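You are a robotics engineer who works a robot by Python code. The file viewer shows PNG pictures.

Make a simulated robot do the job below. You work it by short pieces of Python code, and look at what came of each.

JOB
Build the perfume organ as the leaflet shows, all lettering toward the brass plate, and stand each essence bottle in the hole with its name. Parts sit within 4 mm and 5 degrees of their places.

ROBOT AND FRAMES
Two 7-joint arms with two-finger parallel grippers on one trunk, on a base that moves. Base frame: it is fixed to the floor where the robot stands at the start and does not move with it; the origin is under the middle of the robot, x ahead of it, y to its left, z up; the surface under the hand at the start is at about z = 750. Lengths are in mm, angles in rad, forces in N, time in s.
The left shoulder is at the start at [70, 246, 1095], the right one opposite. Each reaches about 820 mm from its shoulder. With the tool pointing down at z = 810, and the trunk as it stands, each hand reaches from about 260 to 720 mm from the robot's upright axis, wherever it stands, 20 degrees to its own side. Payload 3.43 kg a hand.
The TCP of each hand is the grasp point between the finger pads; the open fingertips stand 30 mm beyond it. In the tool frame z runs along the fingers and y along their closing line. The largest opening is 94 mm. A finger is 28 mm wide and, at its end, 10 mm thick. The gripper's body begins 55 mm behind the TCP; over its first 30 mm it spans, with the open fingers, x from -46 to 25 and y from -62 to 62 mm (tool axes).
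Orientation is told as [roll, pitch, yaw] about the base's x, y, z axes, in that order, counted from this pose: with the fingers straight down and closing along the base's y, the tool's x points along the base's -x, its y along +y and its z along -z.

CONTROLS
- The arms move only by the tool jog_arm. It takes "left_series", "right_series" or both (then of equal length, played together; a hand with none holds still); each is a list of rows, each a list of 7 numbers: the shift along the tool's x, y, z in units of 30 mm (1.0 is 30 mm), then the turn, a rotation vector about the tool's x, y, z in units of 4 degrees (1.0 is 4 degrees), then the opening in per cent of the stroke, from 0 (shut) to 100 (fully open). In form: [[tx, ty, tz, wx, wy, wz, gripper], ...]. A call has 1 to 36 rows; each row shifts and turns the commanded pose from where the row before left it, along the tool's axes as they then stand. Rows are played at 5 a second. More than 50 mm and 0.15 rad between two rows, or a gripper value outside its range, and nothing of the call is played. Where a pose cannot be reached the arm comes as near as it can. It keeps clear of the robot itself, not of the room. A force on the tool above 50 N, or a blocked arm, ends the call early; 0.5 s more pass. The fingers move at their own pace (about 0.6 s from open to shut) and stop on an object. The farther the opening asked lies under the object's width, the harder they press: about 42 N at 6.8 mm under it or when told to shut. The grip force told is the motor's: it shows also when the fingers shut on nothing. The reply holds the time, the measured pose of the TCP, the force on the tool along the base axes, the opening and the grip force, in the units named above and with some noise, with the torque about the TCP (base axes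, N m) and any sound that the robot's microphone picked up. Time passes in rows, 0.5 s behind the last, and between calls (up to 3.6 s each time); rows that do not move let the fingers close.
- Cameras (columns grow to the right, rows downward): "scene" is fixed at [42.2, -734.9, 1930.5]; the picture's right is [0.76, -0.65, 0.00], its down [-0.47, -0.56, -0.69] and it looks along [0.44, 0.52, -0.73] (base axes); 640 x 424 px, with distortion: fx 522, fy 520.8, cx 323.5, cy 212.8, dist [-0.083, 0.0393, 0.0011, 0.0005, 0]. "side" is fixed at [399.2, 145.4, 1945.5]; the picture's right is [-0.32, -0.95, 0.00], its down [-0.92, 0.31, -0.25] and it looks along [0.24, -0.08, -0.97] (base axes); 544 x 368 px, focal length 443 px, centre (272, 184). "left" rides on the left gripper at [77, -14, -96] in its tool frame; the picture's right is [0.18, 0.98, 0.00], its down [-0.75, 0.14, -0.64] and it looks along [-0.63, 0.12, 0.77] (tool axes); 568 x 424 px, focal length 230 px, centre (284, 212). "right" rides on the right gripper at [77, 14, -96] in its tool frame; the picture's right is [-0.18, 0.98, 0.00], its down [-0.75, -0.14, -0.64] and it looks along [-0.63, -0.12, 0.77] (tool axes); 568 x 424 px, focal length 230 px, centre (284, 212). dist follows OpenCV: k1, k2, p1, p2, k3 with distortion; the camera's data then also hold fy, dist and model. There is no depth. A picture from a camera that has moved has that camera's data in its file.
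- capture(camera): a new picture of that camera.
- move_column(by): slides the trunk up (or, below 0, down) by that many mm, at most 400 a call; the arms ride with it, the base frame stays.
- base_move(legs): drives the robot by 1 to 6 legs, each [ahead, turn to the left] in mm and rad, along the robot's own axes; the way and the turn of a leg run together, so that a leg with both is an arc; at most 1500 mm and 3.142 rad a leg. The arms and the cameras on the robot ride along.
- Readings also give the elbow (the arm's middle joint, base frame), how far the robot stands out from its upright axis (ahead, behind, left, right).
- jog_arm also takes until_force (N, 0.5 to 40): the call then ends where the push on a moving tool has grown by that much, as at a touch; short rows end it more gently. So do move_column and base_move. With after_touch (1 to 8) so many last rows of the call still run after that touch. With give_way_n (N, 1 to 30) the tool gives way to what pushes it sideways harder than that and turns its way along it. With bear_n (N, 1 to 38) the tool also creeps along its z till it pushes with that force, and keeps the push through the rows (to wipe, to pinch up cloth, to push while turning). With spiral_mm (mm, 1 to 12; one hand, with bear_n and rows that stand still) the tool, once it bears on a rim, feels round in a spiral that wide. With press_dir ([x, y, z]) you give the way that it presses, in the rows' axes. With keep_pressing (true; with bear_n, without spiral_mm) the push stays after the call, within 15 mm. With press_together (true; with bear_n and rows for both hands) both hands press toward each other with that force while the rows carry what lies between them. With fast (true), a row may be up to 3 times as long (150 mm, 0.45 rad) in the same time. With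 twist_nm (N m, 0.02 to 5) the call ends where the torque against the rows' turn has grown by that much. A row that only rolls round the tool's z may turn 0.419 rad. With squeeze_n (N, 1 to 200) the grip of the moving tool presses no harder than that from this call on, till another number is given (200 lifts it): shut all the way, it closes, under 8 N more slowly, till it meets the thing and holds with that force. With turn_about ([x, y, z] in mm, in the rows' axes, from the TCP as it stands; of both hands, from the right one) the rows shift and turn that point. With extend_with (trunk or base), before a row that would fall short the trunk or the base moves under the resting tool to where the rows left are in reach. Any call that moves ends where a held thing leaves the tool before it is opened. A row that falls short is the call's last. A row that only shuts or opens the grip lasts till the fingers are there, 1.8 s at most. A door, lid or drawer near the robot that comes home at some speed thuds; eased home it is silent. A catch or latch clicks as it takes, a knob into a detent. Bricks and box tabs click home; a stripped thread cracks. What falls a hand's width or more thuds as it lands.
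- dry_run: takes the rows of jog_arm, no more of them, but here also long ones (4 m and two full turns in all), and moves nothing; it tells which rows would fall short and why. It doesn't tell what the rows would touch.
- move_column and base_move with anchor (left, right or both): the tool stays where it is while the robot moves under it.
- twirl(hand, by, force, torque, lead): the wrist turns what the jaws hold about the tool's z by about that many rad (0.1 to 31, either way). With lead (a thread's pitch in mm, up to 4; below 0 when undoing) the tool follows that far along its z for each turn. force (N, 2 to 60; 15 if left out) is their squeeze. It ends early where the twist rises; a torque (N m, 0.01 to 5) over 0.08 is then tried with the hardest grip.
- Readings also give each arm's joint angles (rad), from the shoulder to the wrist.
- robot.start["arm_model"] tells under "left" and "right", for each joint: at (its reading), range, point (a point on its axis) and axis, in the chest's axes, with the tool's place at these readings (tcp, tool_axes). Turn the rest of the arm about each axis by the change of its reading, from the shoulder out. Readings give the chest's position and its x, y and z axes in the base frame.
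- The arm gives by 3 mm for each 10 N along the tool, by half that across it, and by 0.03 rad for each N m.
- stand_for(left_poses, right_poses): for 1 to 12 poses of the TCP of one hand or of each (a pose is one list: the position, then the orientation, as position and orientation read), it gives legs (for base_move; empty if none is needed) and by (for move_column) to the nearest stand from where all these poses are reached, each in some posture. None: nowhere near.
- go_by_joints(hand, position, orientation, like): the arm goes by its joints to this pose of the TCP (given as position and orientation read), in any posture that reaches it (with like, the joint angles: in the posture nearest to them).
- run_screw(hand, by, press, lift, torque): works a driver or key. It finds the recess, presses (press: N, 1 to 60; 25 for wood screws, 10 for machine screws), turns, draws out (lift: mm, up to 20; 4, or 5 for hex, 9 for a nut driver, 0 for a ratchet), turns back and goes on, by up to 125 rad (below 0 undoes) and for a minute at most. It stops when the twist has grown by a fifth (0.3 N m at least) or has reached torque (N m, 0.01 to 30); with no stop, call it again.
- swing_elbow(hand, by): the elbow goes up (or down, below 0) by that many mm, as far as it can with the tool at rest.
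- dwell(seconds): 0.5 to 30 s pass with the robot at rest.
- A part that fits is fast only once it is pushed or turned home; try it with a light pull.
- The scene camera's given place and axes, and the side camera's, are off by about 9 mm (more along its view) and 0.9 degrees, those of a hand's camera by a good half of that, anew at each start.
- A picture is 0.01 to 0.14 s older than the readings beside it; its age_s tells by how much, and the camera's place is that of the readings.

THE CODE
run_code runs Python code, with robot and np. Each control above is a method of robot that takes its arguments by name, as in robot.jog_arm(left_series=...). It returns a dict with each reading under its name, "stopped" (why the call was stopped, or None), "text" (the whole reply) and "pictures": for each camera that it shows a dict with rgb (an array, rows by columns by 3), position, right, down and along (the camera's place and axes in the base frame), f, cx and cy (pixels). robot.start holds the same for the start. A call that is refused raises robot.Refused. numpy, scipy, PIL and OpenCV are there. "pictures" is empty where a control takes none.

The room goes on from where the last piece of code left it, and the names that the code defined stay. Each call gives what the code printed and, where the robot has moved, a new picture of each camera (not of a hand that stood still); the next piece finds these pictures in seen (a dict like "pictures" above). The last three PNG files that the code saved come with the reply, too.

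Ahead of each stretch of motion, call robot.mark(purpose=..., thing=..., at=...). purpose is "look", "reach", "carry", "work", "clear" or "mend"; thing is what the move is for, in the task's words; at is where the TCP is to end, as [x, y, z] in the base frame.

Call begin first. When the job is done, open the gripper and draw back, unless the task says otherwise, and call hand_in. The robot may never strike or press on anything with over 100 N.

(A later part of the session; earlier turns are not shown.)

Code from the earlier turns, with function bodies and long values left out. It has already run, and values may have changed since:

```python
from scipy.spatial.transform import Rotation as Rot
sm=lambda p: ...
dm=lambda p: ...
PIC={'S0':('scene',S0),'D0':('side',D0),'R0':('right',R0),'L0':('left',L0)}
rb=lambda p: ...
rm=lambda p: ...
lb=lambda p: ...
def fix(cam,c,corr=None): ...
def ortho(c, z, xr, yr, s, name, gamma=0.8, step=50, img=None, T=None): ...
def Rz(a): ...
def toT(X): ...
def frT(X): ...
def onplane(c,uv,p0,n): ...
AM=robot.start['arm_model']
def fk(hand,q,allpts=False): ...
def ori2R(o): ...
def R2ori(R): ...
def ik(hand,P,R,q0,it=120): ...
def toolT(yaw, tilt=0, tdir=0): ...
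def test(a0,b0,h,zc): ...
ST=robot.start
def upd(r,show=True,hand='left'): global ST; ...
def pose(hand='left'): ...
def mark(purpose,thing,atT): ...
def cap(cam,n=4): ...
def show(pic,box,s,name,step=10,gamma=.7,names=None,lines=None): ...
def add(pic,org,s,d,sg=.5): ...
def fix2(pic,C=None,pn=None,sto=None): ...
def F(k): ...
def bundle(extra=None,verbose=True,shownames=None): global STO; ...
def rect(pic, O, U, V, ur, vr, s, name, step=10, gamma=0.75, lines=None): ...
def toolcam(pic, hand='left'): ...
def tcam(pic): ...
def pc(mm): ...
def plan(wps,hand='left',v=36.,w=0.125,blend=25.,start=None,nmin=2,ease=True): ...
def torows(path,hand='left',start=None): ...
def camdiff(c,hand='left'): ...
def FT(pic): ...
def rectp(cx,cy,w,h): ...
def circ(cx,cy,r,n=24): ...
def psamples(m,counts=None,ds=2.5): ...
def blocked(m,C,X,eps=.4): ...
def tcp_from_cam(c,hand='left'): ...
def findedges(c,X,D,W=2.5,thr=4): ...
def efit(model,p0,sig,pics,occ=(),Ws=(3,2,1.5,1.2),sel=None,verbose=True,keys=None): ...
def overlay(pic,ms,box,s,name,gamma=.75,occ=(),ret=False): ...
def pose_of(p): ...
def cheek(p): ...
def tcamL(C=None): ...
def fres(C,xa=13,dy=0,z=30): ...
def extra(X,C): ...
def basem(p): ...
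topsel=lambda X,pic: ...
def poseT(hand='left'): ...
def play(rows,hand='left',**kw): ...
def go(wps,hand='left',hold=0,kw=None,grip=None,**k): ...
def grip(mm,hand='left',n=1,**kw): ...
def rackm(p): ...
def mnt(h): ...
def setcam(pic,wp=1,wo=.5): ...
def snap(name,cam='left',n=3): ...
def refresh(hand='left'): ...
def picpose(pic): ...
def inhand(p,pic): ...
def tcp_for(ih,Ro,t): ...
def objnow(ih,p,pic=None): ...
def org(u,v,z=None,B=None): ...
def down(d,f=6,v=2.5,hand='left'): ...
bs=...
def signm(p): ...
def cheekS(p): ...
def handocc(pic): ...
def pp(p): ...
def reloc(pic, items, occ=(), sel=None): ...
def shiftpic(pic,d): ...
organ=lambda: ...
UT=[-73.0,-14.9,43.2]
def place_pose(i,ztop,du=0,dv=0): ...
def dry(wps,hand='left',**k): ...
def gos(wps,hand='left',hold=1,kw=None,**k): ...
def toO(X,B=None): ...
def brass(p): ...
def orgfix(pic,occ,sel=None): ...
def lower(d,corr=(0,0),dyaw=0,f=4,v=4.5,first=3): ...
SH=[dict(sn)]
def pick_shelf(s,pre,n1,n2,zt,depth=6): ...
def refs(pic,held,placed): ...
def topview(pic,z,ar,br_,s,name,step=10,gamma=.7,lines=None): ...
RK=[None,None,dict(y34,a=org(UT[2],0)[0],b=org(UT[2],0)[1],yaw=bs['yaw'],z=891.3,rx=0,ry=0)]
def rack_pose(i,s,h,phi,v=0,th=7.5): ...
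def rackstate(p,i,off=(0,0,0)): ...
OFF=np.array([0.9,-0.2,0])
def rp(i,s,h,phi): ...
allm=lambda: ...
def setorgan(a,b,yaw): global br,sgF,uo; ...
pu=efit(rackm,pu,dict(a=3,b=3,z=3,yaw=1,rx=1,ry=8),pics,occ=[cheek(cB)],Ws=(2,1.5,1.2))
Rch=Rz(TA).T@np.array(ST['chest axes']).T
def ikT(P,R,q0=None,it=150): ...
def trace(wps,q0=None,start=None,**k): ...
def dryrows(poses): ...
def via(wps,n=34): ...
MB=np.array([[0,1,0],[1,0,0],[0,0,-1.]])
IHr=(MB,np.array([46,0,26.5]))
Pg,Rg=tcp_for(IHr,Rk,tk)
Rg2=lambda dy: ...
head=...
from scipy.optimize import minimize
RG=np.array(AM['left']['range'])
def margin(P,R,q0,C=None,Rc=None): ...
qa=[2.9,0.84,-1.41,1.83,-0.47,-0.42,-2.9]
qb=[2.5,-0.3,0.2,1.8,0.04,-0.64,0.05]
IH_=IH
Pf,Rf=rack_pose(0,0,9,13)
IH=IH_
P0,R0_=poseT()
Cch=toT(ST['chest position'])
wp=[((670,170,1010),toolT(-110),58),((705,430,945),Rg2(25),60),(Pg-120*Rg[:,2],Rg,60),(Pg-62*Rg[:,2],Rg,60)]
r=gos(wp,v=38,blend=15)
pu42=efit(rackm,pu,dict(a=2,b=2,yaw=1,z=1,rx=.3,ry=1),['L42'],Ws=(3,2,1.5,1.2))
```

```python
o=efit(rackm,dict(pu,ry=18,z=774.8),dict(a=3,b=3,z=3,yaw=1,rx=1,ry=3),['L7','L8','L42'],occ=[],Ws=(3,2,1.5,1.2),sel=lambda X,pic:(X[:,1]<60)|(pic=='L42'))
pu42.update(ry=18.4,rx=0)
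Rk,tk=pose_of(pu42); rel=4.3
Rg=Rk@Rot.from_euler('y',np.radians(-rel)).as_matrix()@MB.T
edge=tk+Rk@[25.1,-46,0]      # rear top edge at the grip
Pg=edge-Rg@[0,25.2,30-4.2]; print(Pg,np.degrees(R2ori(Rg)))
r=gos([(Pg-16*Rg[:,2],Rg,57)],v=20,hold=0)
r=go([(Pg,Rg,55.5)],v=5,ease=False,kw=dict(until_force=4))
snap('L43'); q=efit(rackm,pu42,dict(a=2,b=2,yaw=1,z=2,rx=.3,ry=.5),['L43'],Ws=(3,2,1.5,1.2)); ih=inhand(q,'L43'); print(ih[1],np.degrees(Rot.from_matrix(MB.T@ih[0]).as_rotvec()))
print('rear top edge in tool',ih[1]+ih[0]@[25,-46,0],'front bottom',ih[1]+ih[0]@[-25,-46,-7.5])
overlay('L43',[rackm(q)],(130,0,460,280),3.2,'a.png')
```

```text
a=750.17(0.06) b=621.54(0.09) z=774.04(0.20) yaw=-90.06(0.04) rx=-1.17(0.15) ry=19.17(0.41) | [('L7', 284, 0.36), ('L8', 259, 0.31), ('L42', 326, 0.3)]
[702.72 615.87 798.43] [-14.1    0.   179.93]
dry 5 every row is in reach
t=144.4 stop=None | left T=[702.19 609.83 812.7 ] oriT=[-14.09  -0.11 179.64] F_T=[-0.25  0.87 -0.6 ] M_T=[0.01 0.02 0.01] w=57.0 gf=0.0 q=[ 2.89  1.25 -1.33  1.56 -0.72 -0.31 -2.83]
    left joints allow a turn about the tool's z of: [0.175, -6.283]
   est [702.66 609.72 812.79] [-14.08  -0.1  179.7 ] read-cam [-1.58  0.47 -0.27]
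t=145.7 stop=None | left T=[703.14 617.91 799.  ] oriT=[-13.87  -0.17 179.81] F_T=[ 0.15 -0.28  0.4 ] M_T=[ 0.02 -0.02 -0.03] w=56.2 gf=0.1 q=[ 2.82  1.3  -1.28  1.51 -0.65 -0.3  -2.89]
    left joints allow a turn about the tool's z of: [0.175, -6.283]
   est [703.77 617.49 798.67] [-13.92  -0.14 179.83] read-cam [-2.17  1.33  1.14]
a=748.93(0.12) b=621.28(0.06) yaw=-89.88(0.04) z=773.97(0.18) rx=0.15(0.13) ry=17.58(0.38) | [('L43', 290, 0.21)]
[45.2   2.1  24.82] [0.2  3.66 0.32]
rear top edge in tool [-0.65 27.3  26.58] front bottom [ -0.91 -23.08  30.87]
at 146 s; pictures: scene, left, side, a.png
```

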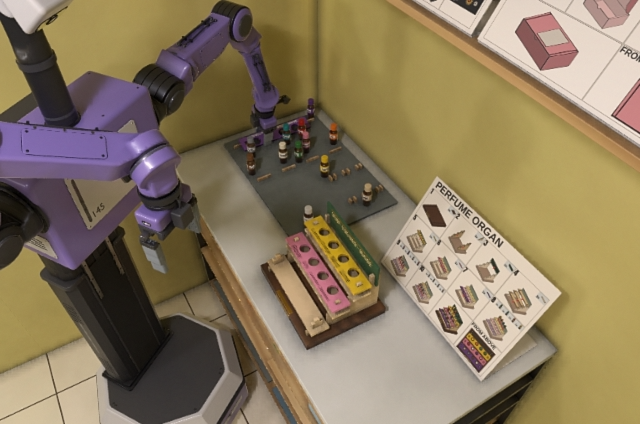

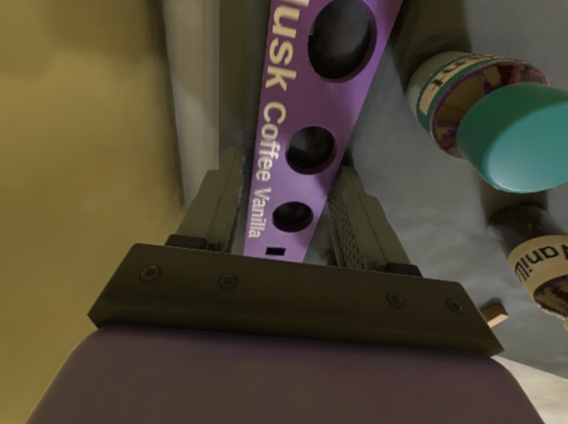

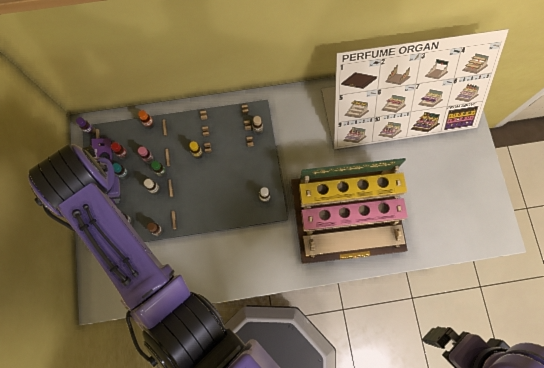

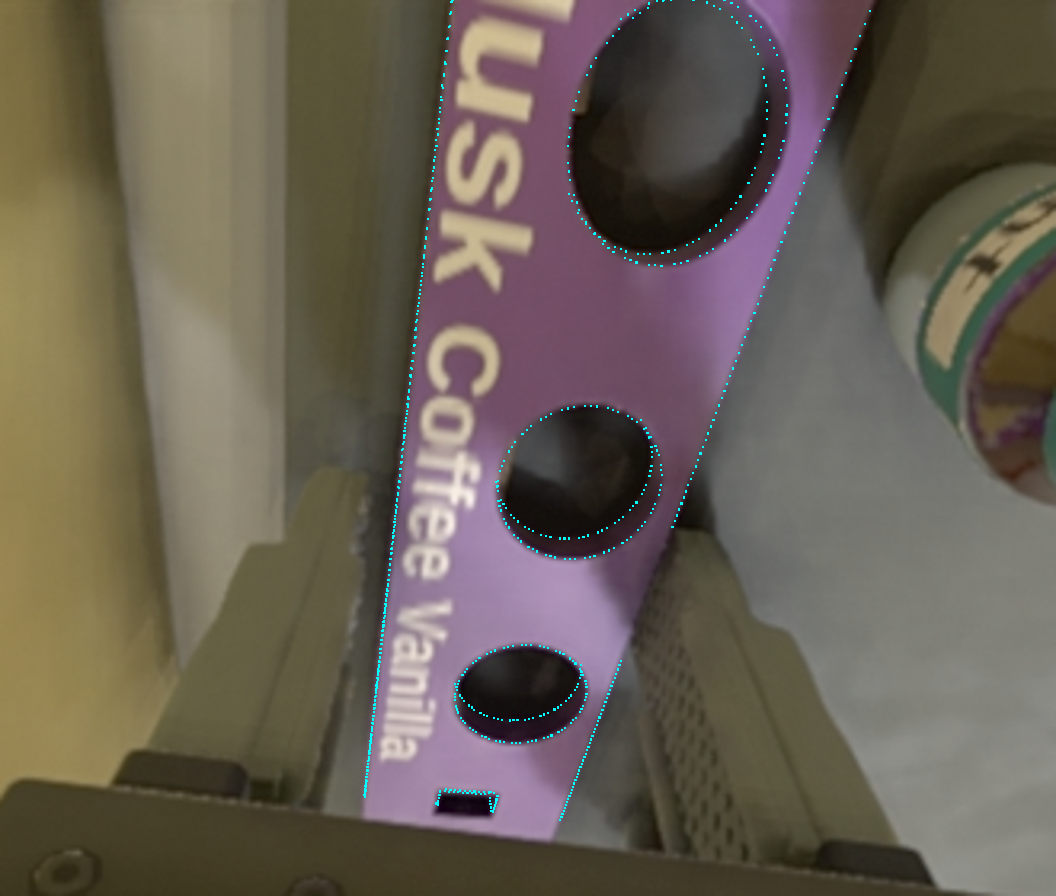

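```python
r=play([[0,1.0/30,0.2/30,0,0,0,pc(53.5)],[0,0.9/30,0.6/30,0,0,0,pc(52.5)],[0,0,0,0,0,0,0]])
snap('L44'); q=efit(rackm,q,dict(a=2,b=2,yaw=1,z=2,rx=.3,ry=1),['L44'],Ws=(3,2,1.5,1.2)); ih=inhand(q,'L44'); print(ih[1],np.degrees(Rot.from_matrix(MB.T@ih[0]).as_rotvec()))
print('rear top edge in tool',ih[1]+ih[0]@[25,-46,0],'front bottom',ih[1]+ih[0]@[-25,-46,-7.5])
IH=ih; pu44=q
P0,R0_=poseT()
Pp,Rp=rack_pose(0,-8,25,13); Pf,_=rack_pose(0,-.5,8.5,13); print(Pp,np.degrees(R2ori(Rp)))
Rm=Rz(np.radians(25))@R0_
wpC=[(P0+[0,-1,100],R0_),((705,510,935),Rm),((700,330,985),Rz(np.radians(-25))@Rp),((660,110,995),Rp),((560,-50,985),Rp),(rack_pose(0,-18,66,13)[0],Rp),(Pp,Rp)]
dry(wpC,v=32,blend=20); print(dryrows(via(wpC+[(Pf,Rp)])))
```

```text
t=147.6 stop=None | left T=[704.18 613.62 797.8 ] oriT=[ -14.15    0.11 -179.73] F_T=[-0.61  1.21  2.7 ] M_T=[-0.05 -0.27 -0.09] w=49.3 gf=42.4 q=[ 2.8   1.3  -1.25  1.51 -0.67 -0.3  -2.86]
    left joints allow a turn about the tool's z of: [0.175, -6.283]
   est [704.53 613.65 797.85] [ -14.18    0.07 -179.67] read-cam [-1.09 -0.07 -0.23]
a=750.09(0.11) b=619.32(0.06) yaw=-90.05(0.06) z=773.63(0.17) rx=-0.06(0.14) ry=17.56(0.37) | [('L44', 218, 0.21)]
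[45.56  0.7  24.87] [-0.02  3.38 -0.39]
rear top edge in tool [-0.6  25.35 26.31] front bottom [ -0.27 -25.01  30.85]
[468.04 -65.97 869.63] [ 16.38  -0.08 -91.77]
dry 34 left hand would fall short: row 23 (row 23: the arm would meet the robot's body; short by 9.0 mm and 0.0 rad; another posture of the arm reaches the last pose; with extend_with the robot looks for a place from which the rows are in reach)
left hand would fall short: row 20 (row 20: the arm would meet the robot's body; short by 29.0 mm and 0.0 rad; another posture of the arm reaches the last pose; with extend_with the robot looks for a place from which the rows are in reach)
at 148 s; pictures: scene, left, side
```

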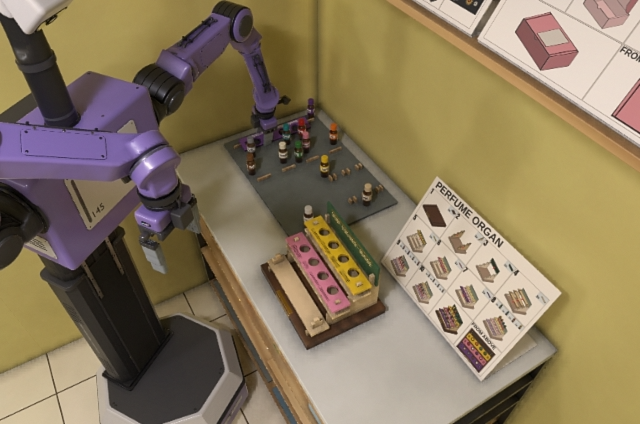

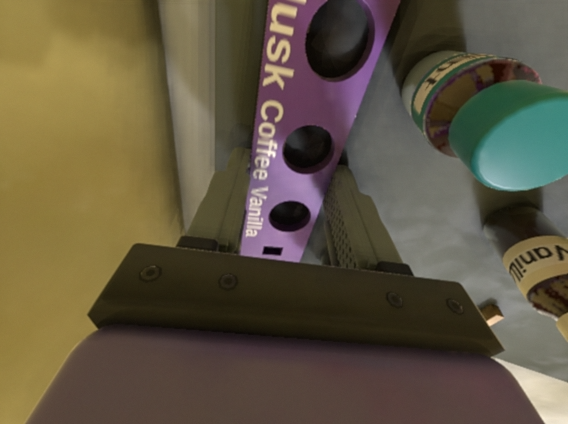

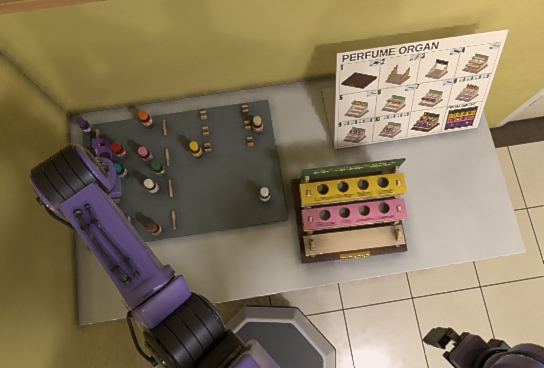

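```python
Ru=rack_pose(0,0,0,0)[1]
tail=[(rack_pose(0,-18,66,13)[0],Rp),(Pp,Rp)]
cands=[[(P0+[0,-1,100],R0_),((705,510,935),Rm),((720,330,985),Rz(np.radians(-25))@Rp),((700,110,995),Rp),((590,-70,990),Rp),((500,-70,955),Rp)]+tail,
[(P0+[0,-1,100],R0_),((705,510,935),Rm),((700,330,985),Rz(np.radians(-25))@Ru),((660,110,992),Ru),((560,-55,980),Ru)]+tail,
[(P0+[0,-1,100],R0_),((705,510,935),Rm),((720,330,985),Rz(np.radians(-25))@Ru),((690,110,992),Ru),((580,-65,985),Ru),((500,-68,950),Rp)]+tail]
for wp in cands:
    dry(wp,v=34,blend=20); print('   ',dryrows(via(wp+[(Pf,Rp)]))[:150])
```

```text
dry 34 left hand would fall short: row 24 (row 24: the arm would meet the robot's body; short by 22.0 mm and 0.0 rad; another posture of the arm reaches the last pose; with extend_with the robot looks for a place from which the rows are in reach)
    left hand would fall short: row 21 (row 21: the arm would meet the robot's body; short by 20.0 mm and 0.0 rad; another posture of the arm reaches the 
dry 32 left hand would fall short: row 27 (row 27: the arm would meet the robot's body; short by 7.0 mm and 0.017 rad; another posture of the arm reaches the last pose; with extend_with the robot looks for a place from which the rows are in reach)
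    left hand would fall short: row 24 (row 24: the arm would meet the robot's body; short by 29.0 mm and 0.052 rad; another posture of the arm reaches th
dry 33 left hand would fall short: row 28 (row 28: the arm would meet the robot's body; short by 22.0 mm and 0.052 rad; another posture of the arm reaches the last pose; with extend_with the robot looks for a place from which the rows are in reach)
    left hand would fall short: row 24 (row 24: the arm would meet the robot's body; short by 20.0 mm and 0.052 rad; another posture of the arm reaches th
at 148 s; pictures: scene, side
```

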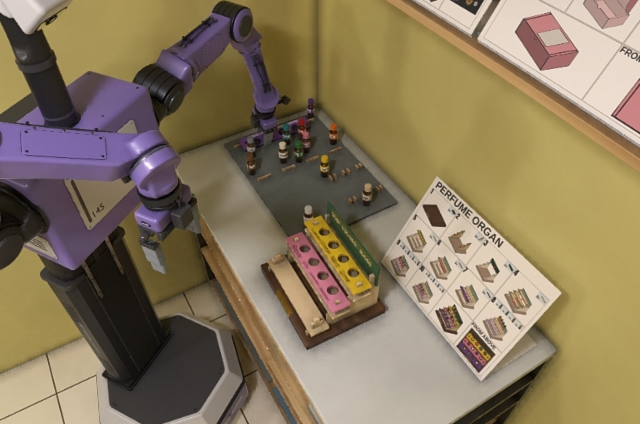

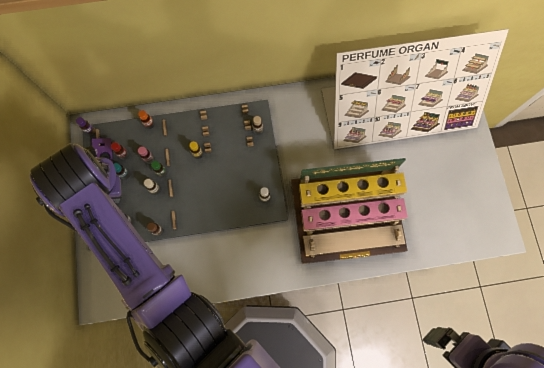

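```python
wp=[(P0+[0,-1,100],R0_),((705,510,935),Rm),((715,350,985),Rz(np.radians(-25))@Rp),((700,210,996),Rp)]
mark('carry','purple rack onto the lowest tenons',Pf)
r=gos(wp,v=28,w=.11,blend=20,hold=0)
print(toT(ST['left_elbow']))
snap('L45'); q=efit(rackm,objnow(IH,pu44,'L45'),dict(a=2,b=2,yaw=1,z=2,rx=1,ry=1),['L45'],Ws=(3,2,1.5,1.2)); ih=inhand(q,'L45'); print(ih[1],np.degrees(Rot.from_matrix(MB.T@ih[0]).as_rotvec()))
IH=ih; Pp,Rp=rack_pose(0,-8,25,13); Pf,_=rack_pose(0,-.5,8.5,13); tail=[(rack_pose(0,-18,66,13)[0],Rp),(Pp,Rp)]
for v in(30,20):
    wp=[((640,60,996),Rp),((545,-58,980),Rp)]+tail
    dry(wp,v=v,blend=20); dry(wp+[(Pf,Rp)],v=v,blend=20)
```

```text
dry 23 every row is in reach
t=152.6 stop=None | left T=[697.61 211.06 995.9 ] oriT=[ 16.5   -0.06 -92.11] F_T=[-0.34 -0.36 -1.6 ] M_T=[ 0.    0.   -0.02] w=49.3 gf=41.7 q=[ 2.56  0.1  -0.52  2.21  0.64 -0.16 -1.65]
    left joints allow a turn about the tool's z of: [3.142, -5.061]
   est [697.54 211.29 995.7 ] [ 16.49  -0.09 -92.07] read-cam [ 0.21 -0.74  0.62]
[ 479.08  230.72 1472.8 ]
a=707.13(0.08) b=256.34(0.12) yaw=-2.67(0.06) z=971.06(0.22) rx=-0.78(0.13) ry=-13.98(0.52) | [('L45', 207, 0.22)]
[45.41  0.65 25.81] [-0.85  2.52 -0.58]
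dry 18 every row is in reach
dry 19 every row is in reach
dry 26 every row is in reach
dry 27 every row is in reach
at 153 s; pictures: scene, left, side
```

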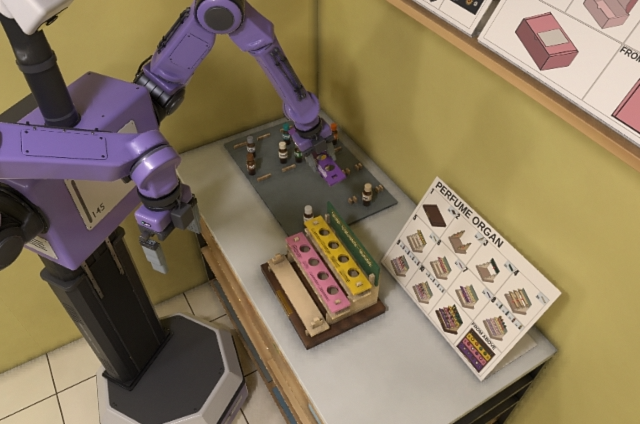

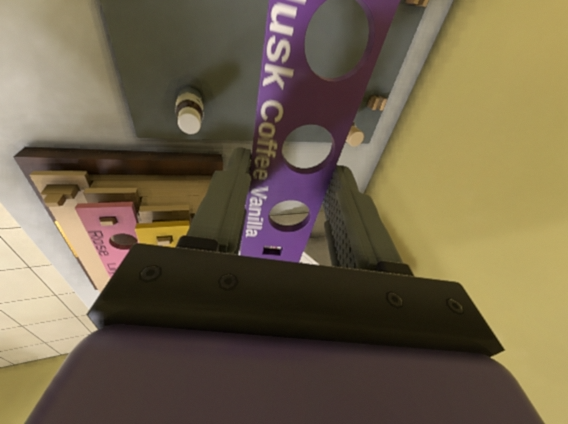

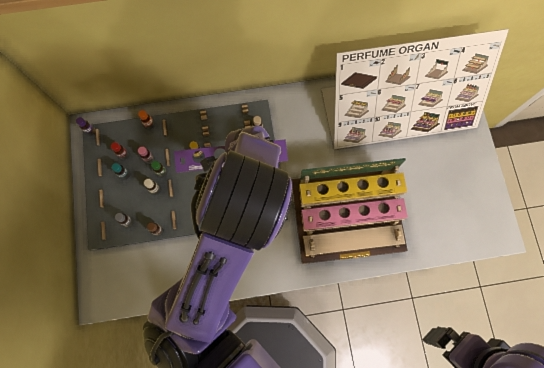

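```python
wp=[((640,60,996),Rp),((545,-58,980),Rp)]+tail
r=gos(wp,v=28,blend=20)
snap('L46'); sn=objnow(IH,pu44,'L46'); print(pp(sn))
p46=efit(rackm,sn,dict(a=1,b=1,yaw=.5,z=1,rx=.5,ry=.7),['L46'],Ws=(2.5,1.5,1.2))
ih=inhand(p46,'L46'); print(ih[1],np.degrees(Rot.from_matrix(MB.T@ih[0]).as_rotvec()))
refs('L46',p46,SH+RK[1:]); rackstate(p46,0)
efit(basem,bs,dict(a=3,yaw=.2),['L46'],sel=lambda X,pic:(X[:,2]>-.01)&(X[:,0]<-114)&(X[:,1]<-42),occ=allm()+[rackm(p46)],Ws=(3,2,1.5,1.2))
for i in(1,2): efit(rackm,RK[i],dict(a=2,b=2,z=2,yaw=.3),['L46'],occ=[rackm(p46),rackm(RK[3-i])],sel=topsel,Ws=(2.5,1.5,1.2))
overlay('L46',[rackm(p46),basem(bs)]+allm(),(100,0,568,280),2.8,'a.png',gamma=.7)
```

```text
dry 19 every row is in reach
t=158.6 stop=None | left T=[468.5  -66.51 868.4 ] oriT=[ 15.53   0.8  -91.37] F_T=[-0.33 -0.46 -0.2 ] M_T=[-0.03  0.   -0.02] w=49.3 gf=41.5 q=[ 2.04 -0.22  0.32  1.66 -0.84 -0.63  0.79]
    left joints allow a turn about the tool's z of: [4.014, -0.698]
   est [468.81 -66.42 868.85] [ 15.52   0.78 -91.37] read-cam [-1.   -0.28 -1.53]
{'a': 477.44, 'b': -20.87, 'z': 844.78, 'rx': 0.1, 'ry': -12.99, 'yaw': -2.17}
a=477.35(0.06) b=-20.57(0.10) yaw=-2.16(0.06) z=844.96(0.18) rx=0.12(0.12) ry=-12.54(0.42) | [('L46', 204, 0.22)]
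[45.71  0.61 25.62] [-0.83  2.97 -0.58]
  ref 0 60 seen-known 0.09 0.0 0.01
  ref 1 48 seen-known 0.42 0.0 0.87
  ref 2 63 seen-known 0.96 0.0 -0.04
  ref 3 128 seen-known 2.18 -0.81 0.4
  ref 4 129 seen-known 2.18 -0.75 0.55
  brass db -0.32 10
  cheek du,dv 1.9 -0.38 58
s,v,h [-7.83  0.15 24.04] dyaw -0.01 rx 0.12 phi 12.54
a=559.02(0.22) yaw=-2.16(0.19) | [('L46', 13, 0.06)]
a=547.15(0.25) b=-23.83(0.14) z=857.01(0.20) yaw=-1.88(0.08) | [('L46', 147, 0.11)]
a=601.24(0.69) b=-24.44(0.31) z=893.56(0.28) yaw=-1.92(0.18) | [('L46', 127, 0.2)]
at 159 s; pictures: scene, left, side, a.png
```

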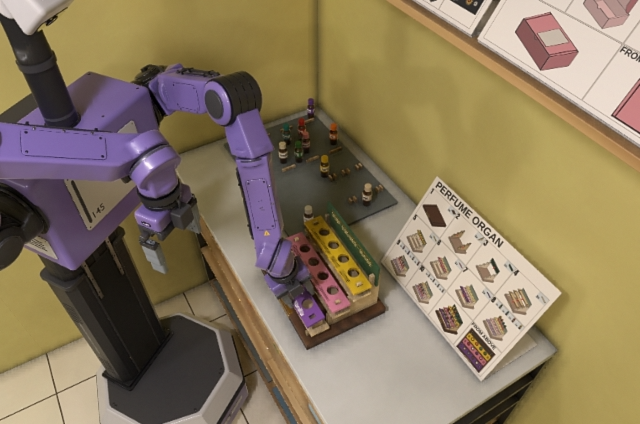

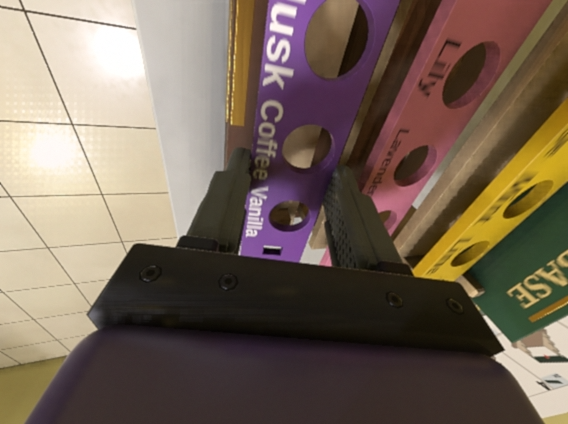

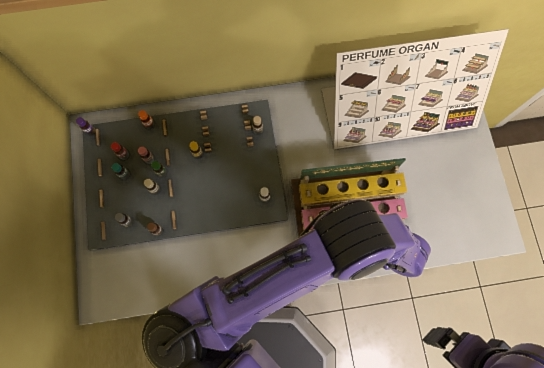

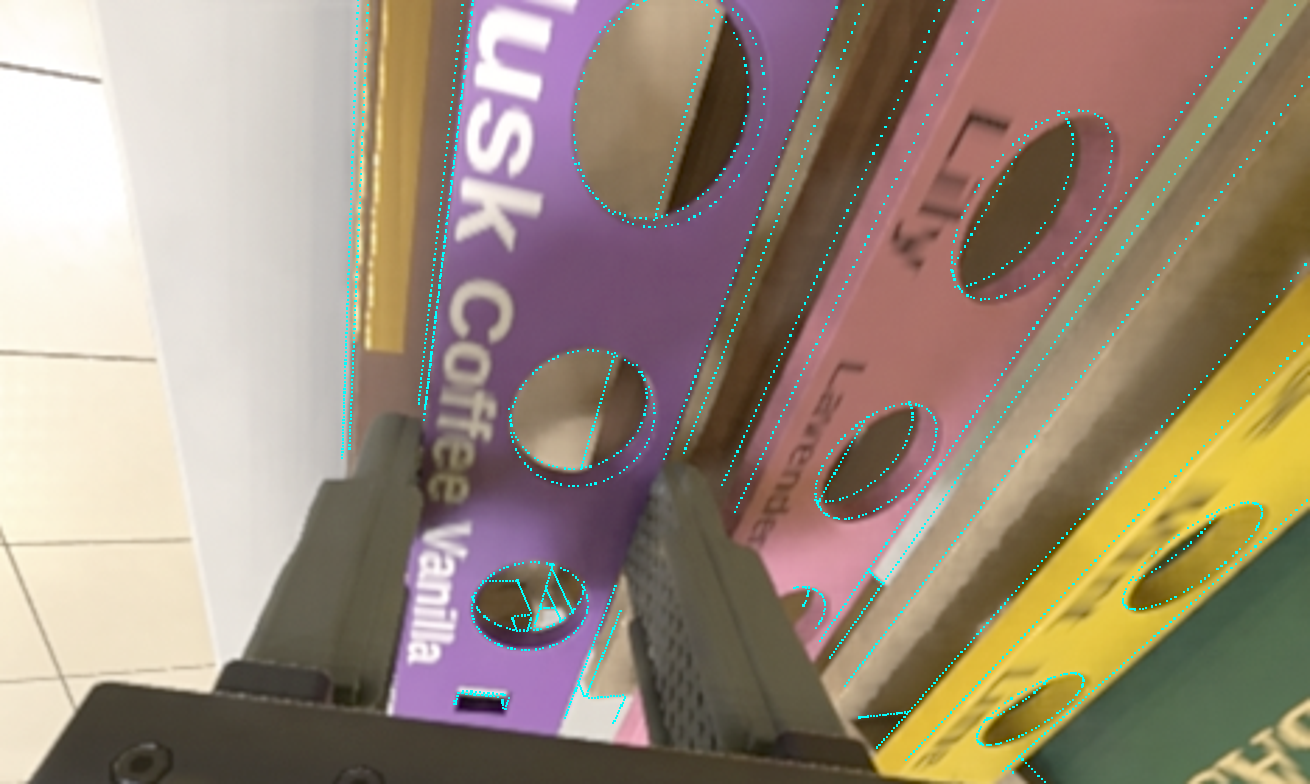

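```python
import inspect
print(p46, OFF)
print(poseT())
```

```text
{'a': 477.3517671839615, 'b': -20.568370015765367, 'z': 844.9594512304518, 'yaw': -2.1628666782532036, 'rx': 0.1236271834570435, 'ry': -12.53847021405523, 'W': 50.32654943825279, 'L': 260.41938511307126, 'th': 7.5, 'so': 0.02878267069014772, 'sp': 224, 'sl': 14.308156958475248, 'sw': 9.448186447001927, 'ho': 6.080504449966497, 'hp': 49.984594667581966, 'hr': 14.534459427739241} [ 0.9 -0.2  0. ]
(array([468.81, -66.42, 868.85]), array([[ 0.02,  0.96,  0.27],
       [ 1.  , -0.03,  0.01],
       [ 0.01,  0.27, -0.96]]))
at 159 s; pictures: none, as the robot has not moved
```

```python
IH=inhand(p46,'L46'); OFF=np.array([1.0,-0.5,0])
wps=[(*rp(0,-3.5,19,13),None),(*rp(0,-1.4,15,13),None),(*rp(0,-.8,12,13),None),(*rp(0,-.7,8.5,13),None)]
for w in wps: print(w[0])
mark('carry','purple rack',wps[-1][0])
r=gos(wps,v=3.5,blend=0,ease=False,kw=dict(until_force=3))
print(ST['stopped'],poseT())
snap('L47')
p47=objnow(IH,p46,'L47')
p47=efit(rackm,p47,dict(a=1.5,b=1.5,z=1,yaw=.5,rx=.4,ry=1),['L47'],sel=topsel,Ws=(3,2,1.5)); rackstate(p47,0,OFF)
refs('L47',p47,[SH[0],SH[1],SH[2],RK[1],RK[2]])
overlay('L47',[rackm(p47)]+organ(),(0,0,568,424),2,'o.png')
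```

```text
[473.87 -67.16 863.84]
[475.97 -67.24 859.84]
[476.57 -67.26 856.84]
[476.67 -67.26 853.34]
dry 6 every row is in reach
t=160.5 stop=None | left T=[476.89 -66.3  855.  ] oriT=[ 15.81   0.69 -91.48] F_T=[ 0.56 -0.31 -0.1 ] M_T=[-0.01 -0.02 -0.03] w=49.3 gf=41.7 q=[ 2.   -0.23  0.29  1.62 -0.86 -0.6   0.78]
    left joints allow a turn about the tool's z of: [4.014, -0.698]
   est [476.59 -65.99 854.85] [ 15.85   0.65 -91.48] read-cam [ 0.94 -0.98  0.42]
None (array([476.59, -65.99, 854.85]), array([[ 0.03,  0.96,  0.27],
       [ 1.  , -0.03,  0.  ],
       [ 0.01,  0.27, -0.96]]))
a=485.41(0.10) b=-20.48(0.15) z=831.03(0.28) yaw=-2.12(0.08) rx=0.51(0.16) ry=-13.00(0.60) | [('L47', 148, 0.15)]
s,v,h [-0.74  1.05 10.12] dyaw 0.03 rx 0.51 phi 13.0
  ref 0 44 seen-known -0.44 0.0 0.02
  ref 1 55 seen-known 1.15 0.0 -0.07
  ref 2 56 seen-known 0.17 0.0 -0.28
  ref 3 134 seen-known 1.5 0.32 0.08
  ref 4 99 seen-known 1.41 0.22 0.85
  brass db 0.14 10
  cheek du,dv 1.08 -0.15 45
at 161 s; pictures: scene, left, side, o.png
```

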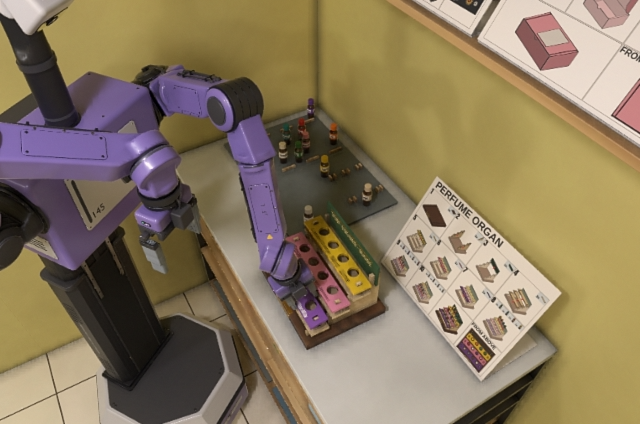

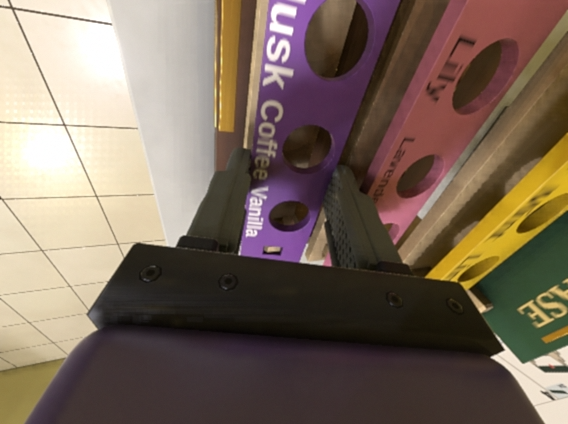

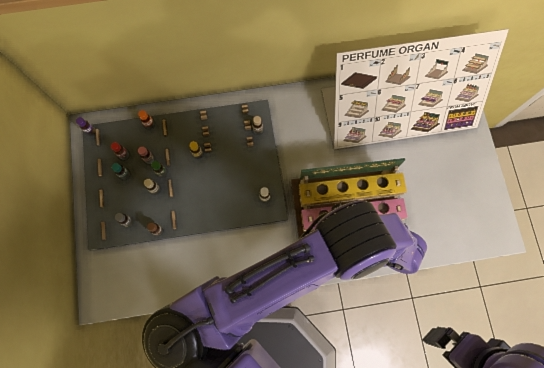

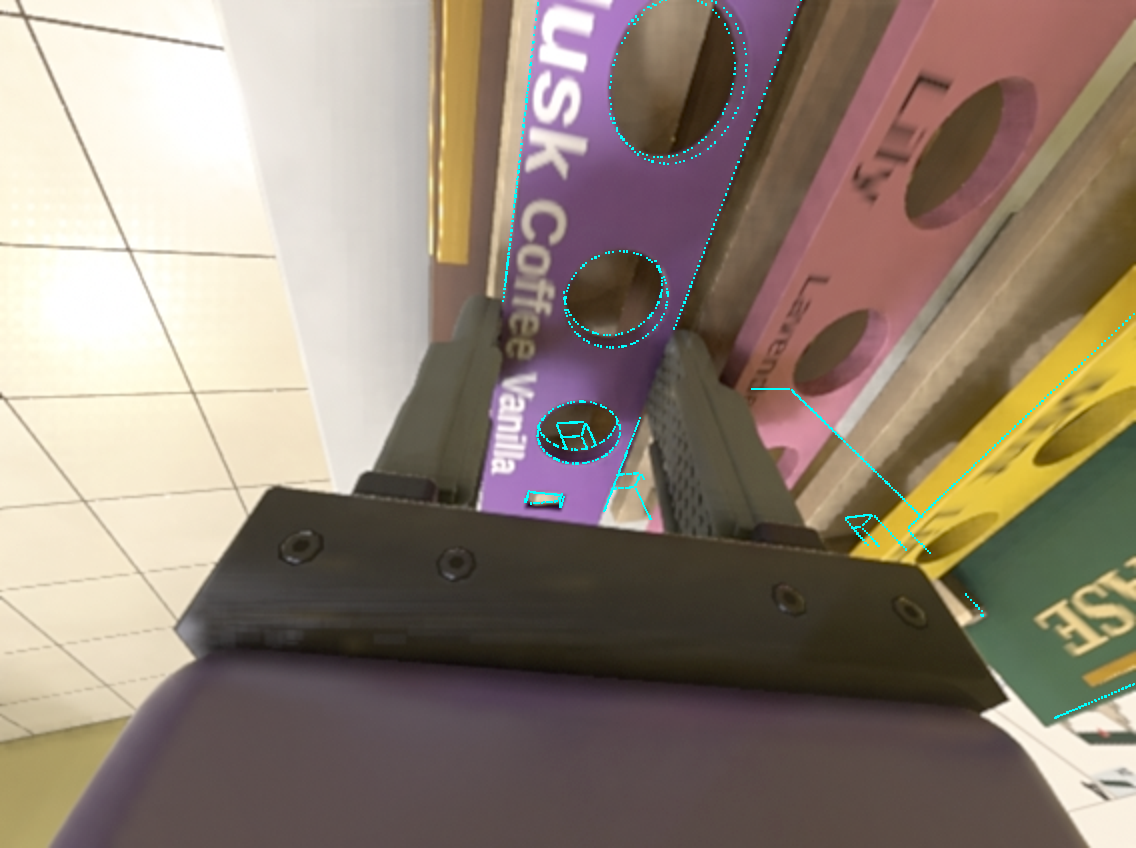

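```python
from PIL import Image
im=PIC['L47'][1]['rgb'] if isinstance(PIC['L47'][1],dict) else None
Image.fromarray(np.asarray(im).astype(np.uint8)).crop((230,140,410,280)).resize((1080,840),Image.BICUBIC).save('z.png')
snap('S12','scene')
Image.fromarray(np.asarray(PIC['S12'][1]['rgb']).astype(np.uint8)).crop((260,210,400,360)).resize((980,1050),Image.BICUBIC).save('z2.png')
P,R=poseT()
for nm,y in (('rear outer',49.3/2+10.5),('rear inner',49.3/2),('front inner',-49.3/2)):
    for z in (30,2,-20):
        print(nm,z,toO(P+R@[0,y,z]))
print(RK[1], rackstate(RK[1],1))
```

```text
rear outer 30 [-39.52 -44.57 835.6 ]
rear outer 2 [-47.16 -44.96 862.53]
rear outer -20 [-53.17 -45.28 883.69]
rear inner 30 [-49.62 -44.65 832.73]
rear inner 2 [-57.26 -45.05 859.66]
rear inner -20 [-63.27 -45.36 880.82]
front inner 30 [-97.04 -45.05 819.26]
front inner 2 [-104.69  -45.45  846.2 ]
front inner -20 [-110.69  -45.76  867.36]
s,v,h [0.3 0.  0.7] dyaw 0.0 rx 0 phi 0
{'a': np.float64(545.1602778802643), 'b': np.float64(-23.252269711543022), 'z': 856.8, 'yaw': -2.15, 'rx': 0, 'ry': 0, 'W': 50.32654943825279, 'L': 260.41938511307126, 'th': 7.5, 'so': 0.02878267069014772, 'sp': 224, 'sl': 14.308156958475248, 'sw': 9.448186447001927, 'ho': 6.080504449966497, 'hp': 49.984594667581966, 'hr': 14.534459427739241} [0.3 0.  0.7]
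at 161 s; pictures: z.png, z2.png
```

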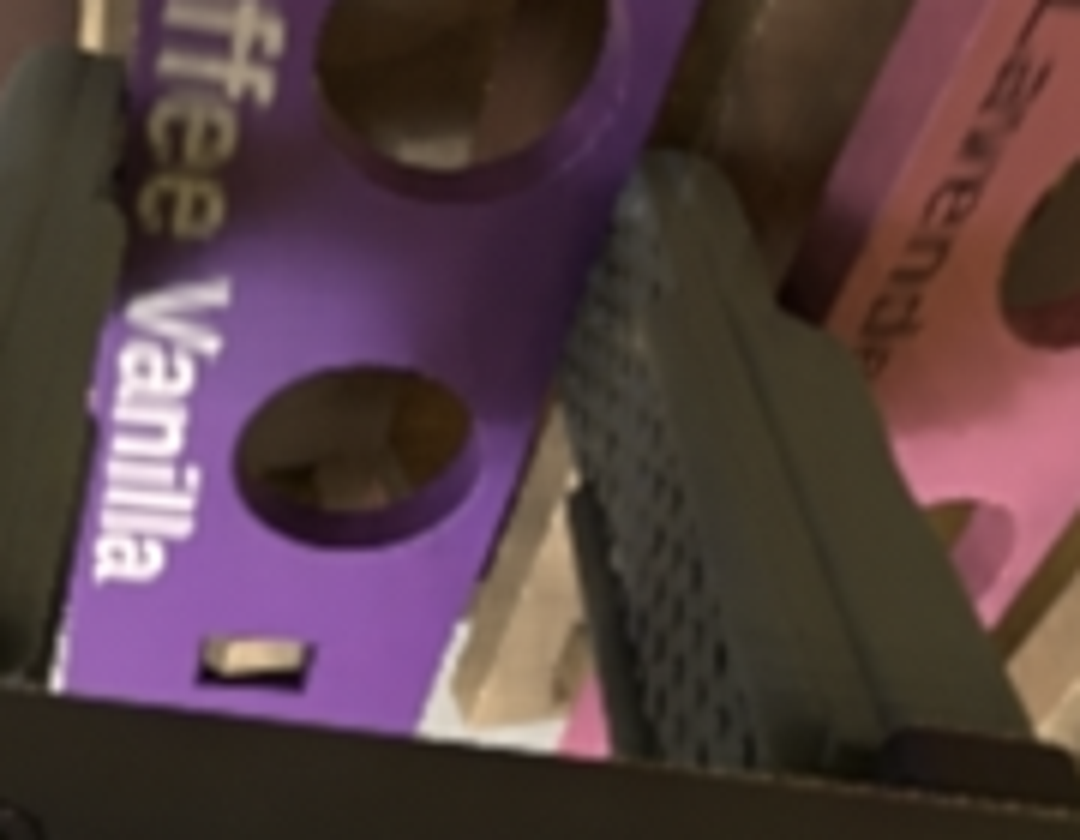

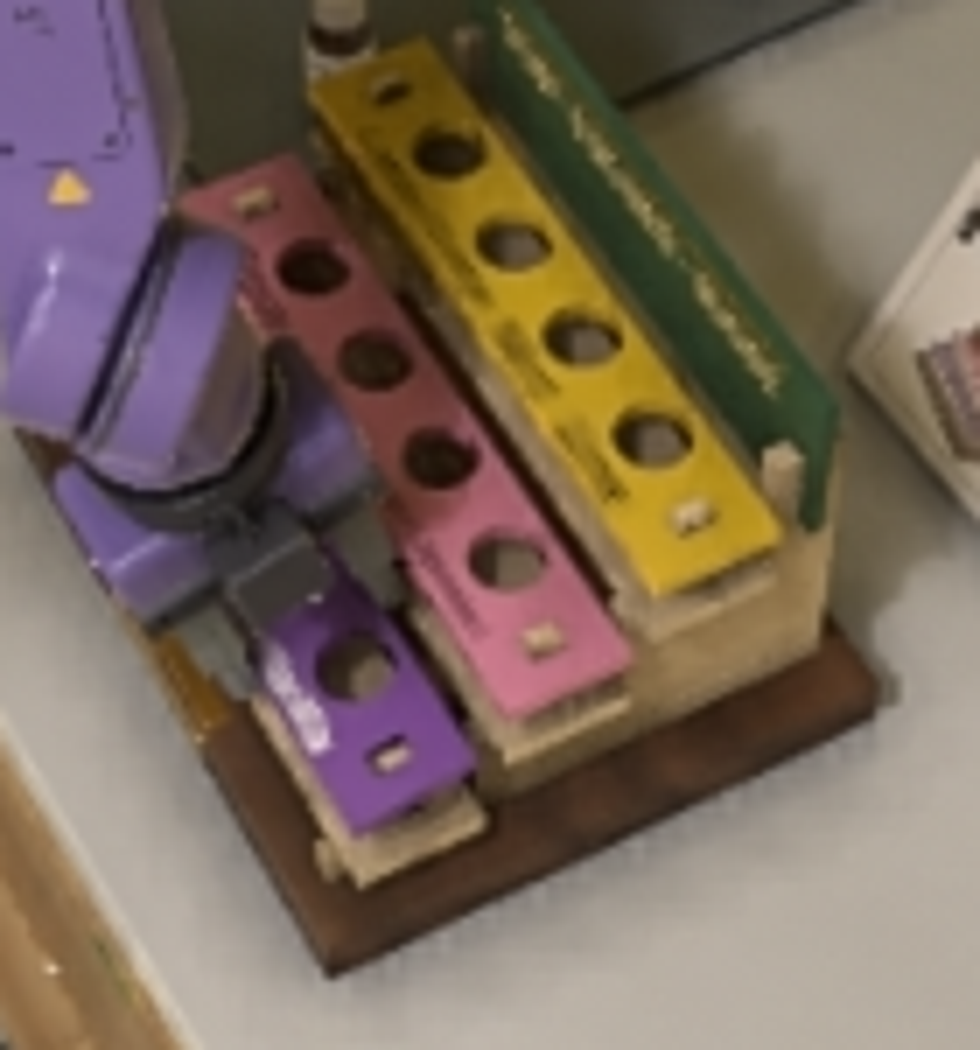

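```python
P,R0=poseT()
P1=P+np.array([0.2,-0.7,-2.0])
go([(P1,R0,None)],v=3.5,blend=0,ease=False,kw=dict(until_force=3))
print(ST['stopped'])
if ST['stopped'] is None:
    mark('clear','purple rack',P1+R0@[0,-9,-14])
    r=play([[0,-1.0/30,0,0,0,0,pc(50)],[0,-0.8/30,0,0,0,0,pc(53)],[0,0,0,0,0,0,pc(53)]])
snap('L48')
p48=dict(p47,a=org(UT[0],0,0)[0],b=org(UT[0],0,0)[1],z=821.3,rx=0,ry=0)
Image.fromarray(np.asarray(PIC['L48'][1]['rgb']).astype(np.uint8)).crop((200,80,440,290)).resize((1080,945),Image.BICUBIC).save('z.png')
```

```text
t=161.4 stop=None | left T=[477.8  -67.46 851.4 ] oriT=[ 16.04   0.74 -91.6 ] F_T=[1.01 1.19 1.7 ] M_T=[ 0.09 -0.1  -0.08] w=49.3 gf=41.4 q=[ 1.99 -0.23  0.28  1.61 -0.86 -0.61  0.78]
    left joints allow a turn about the tool's z of: [4.014, -0.698]
   est [477.86 -67.17 851.86] [ 16.03   0.73 -91.55] read-cam [-0.27 -0.99 -1.54]
None
t=162.2 stop=None | left T=[475.46 -66.85 851.5 ] oriT=[ 15.99   0.69 -91.14] F_T=[ 0.42 -1.25 -1.4 ] M_T=[ 0.01 -0.03  0.01] w=53.4 gf=0.1 q=[ 1.98 -0.24  0.28  1.61 -0.85 -0.61  0.79]
    left joints allow a turn about the tool's z of: [4.014, -0.698]
   est [474.95 -66.23 851.68] [ 16.02   0.66 -91.1 ] read-cam [ 1.6  -2.05 -0.67]
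at 162 s; pictures: scene, left, side, z.png
```

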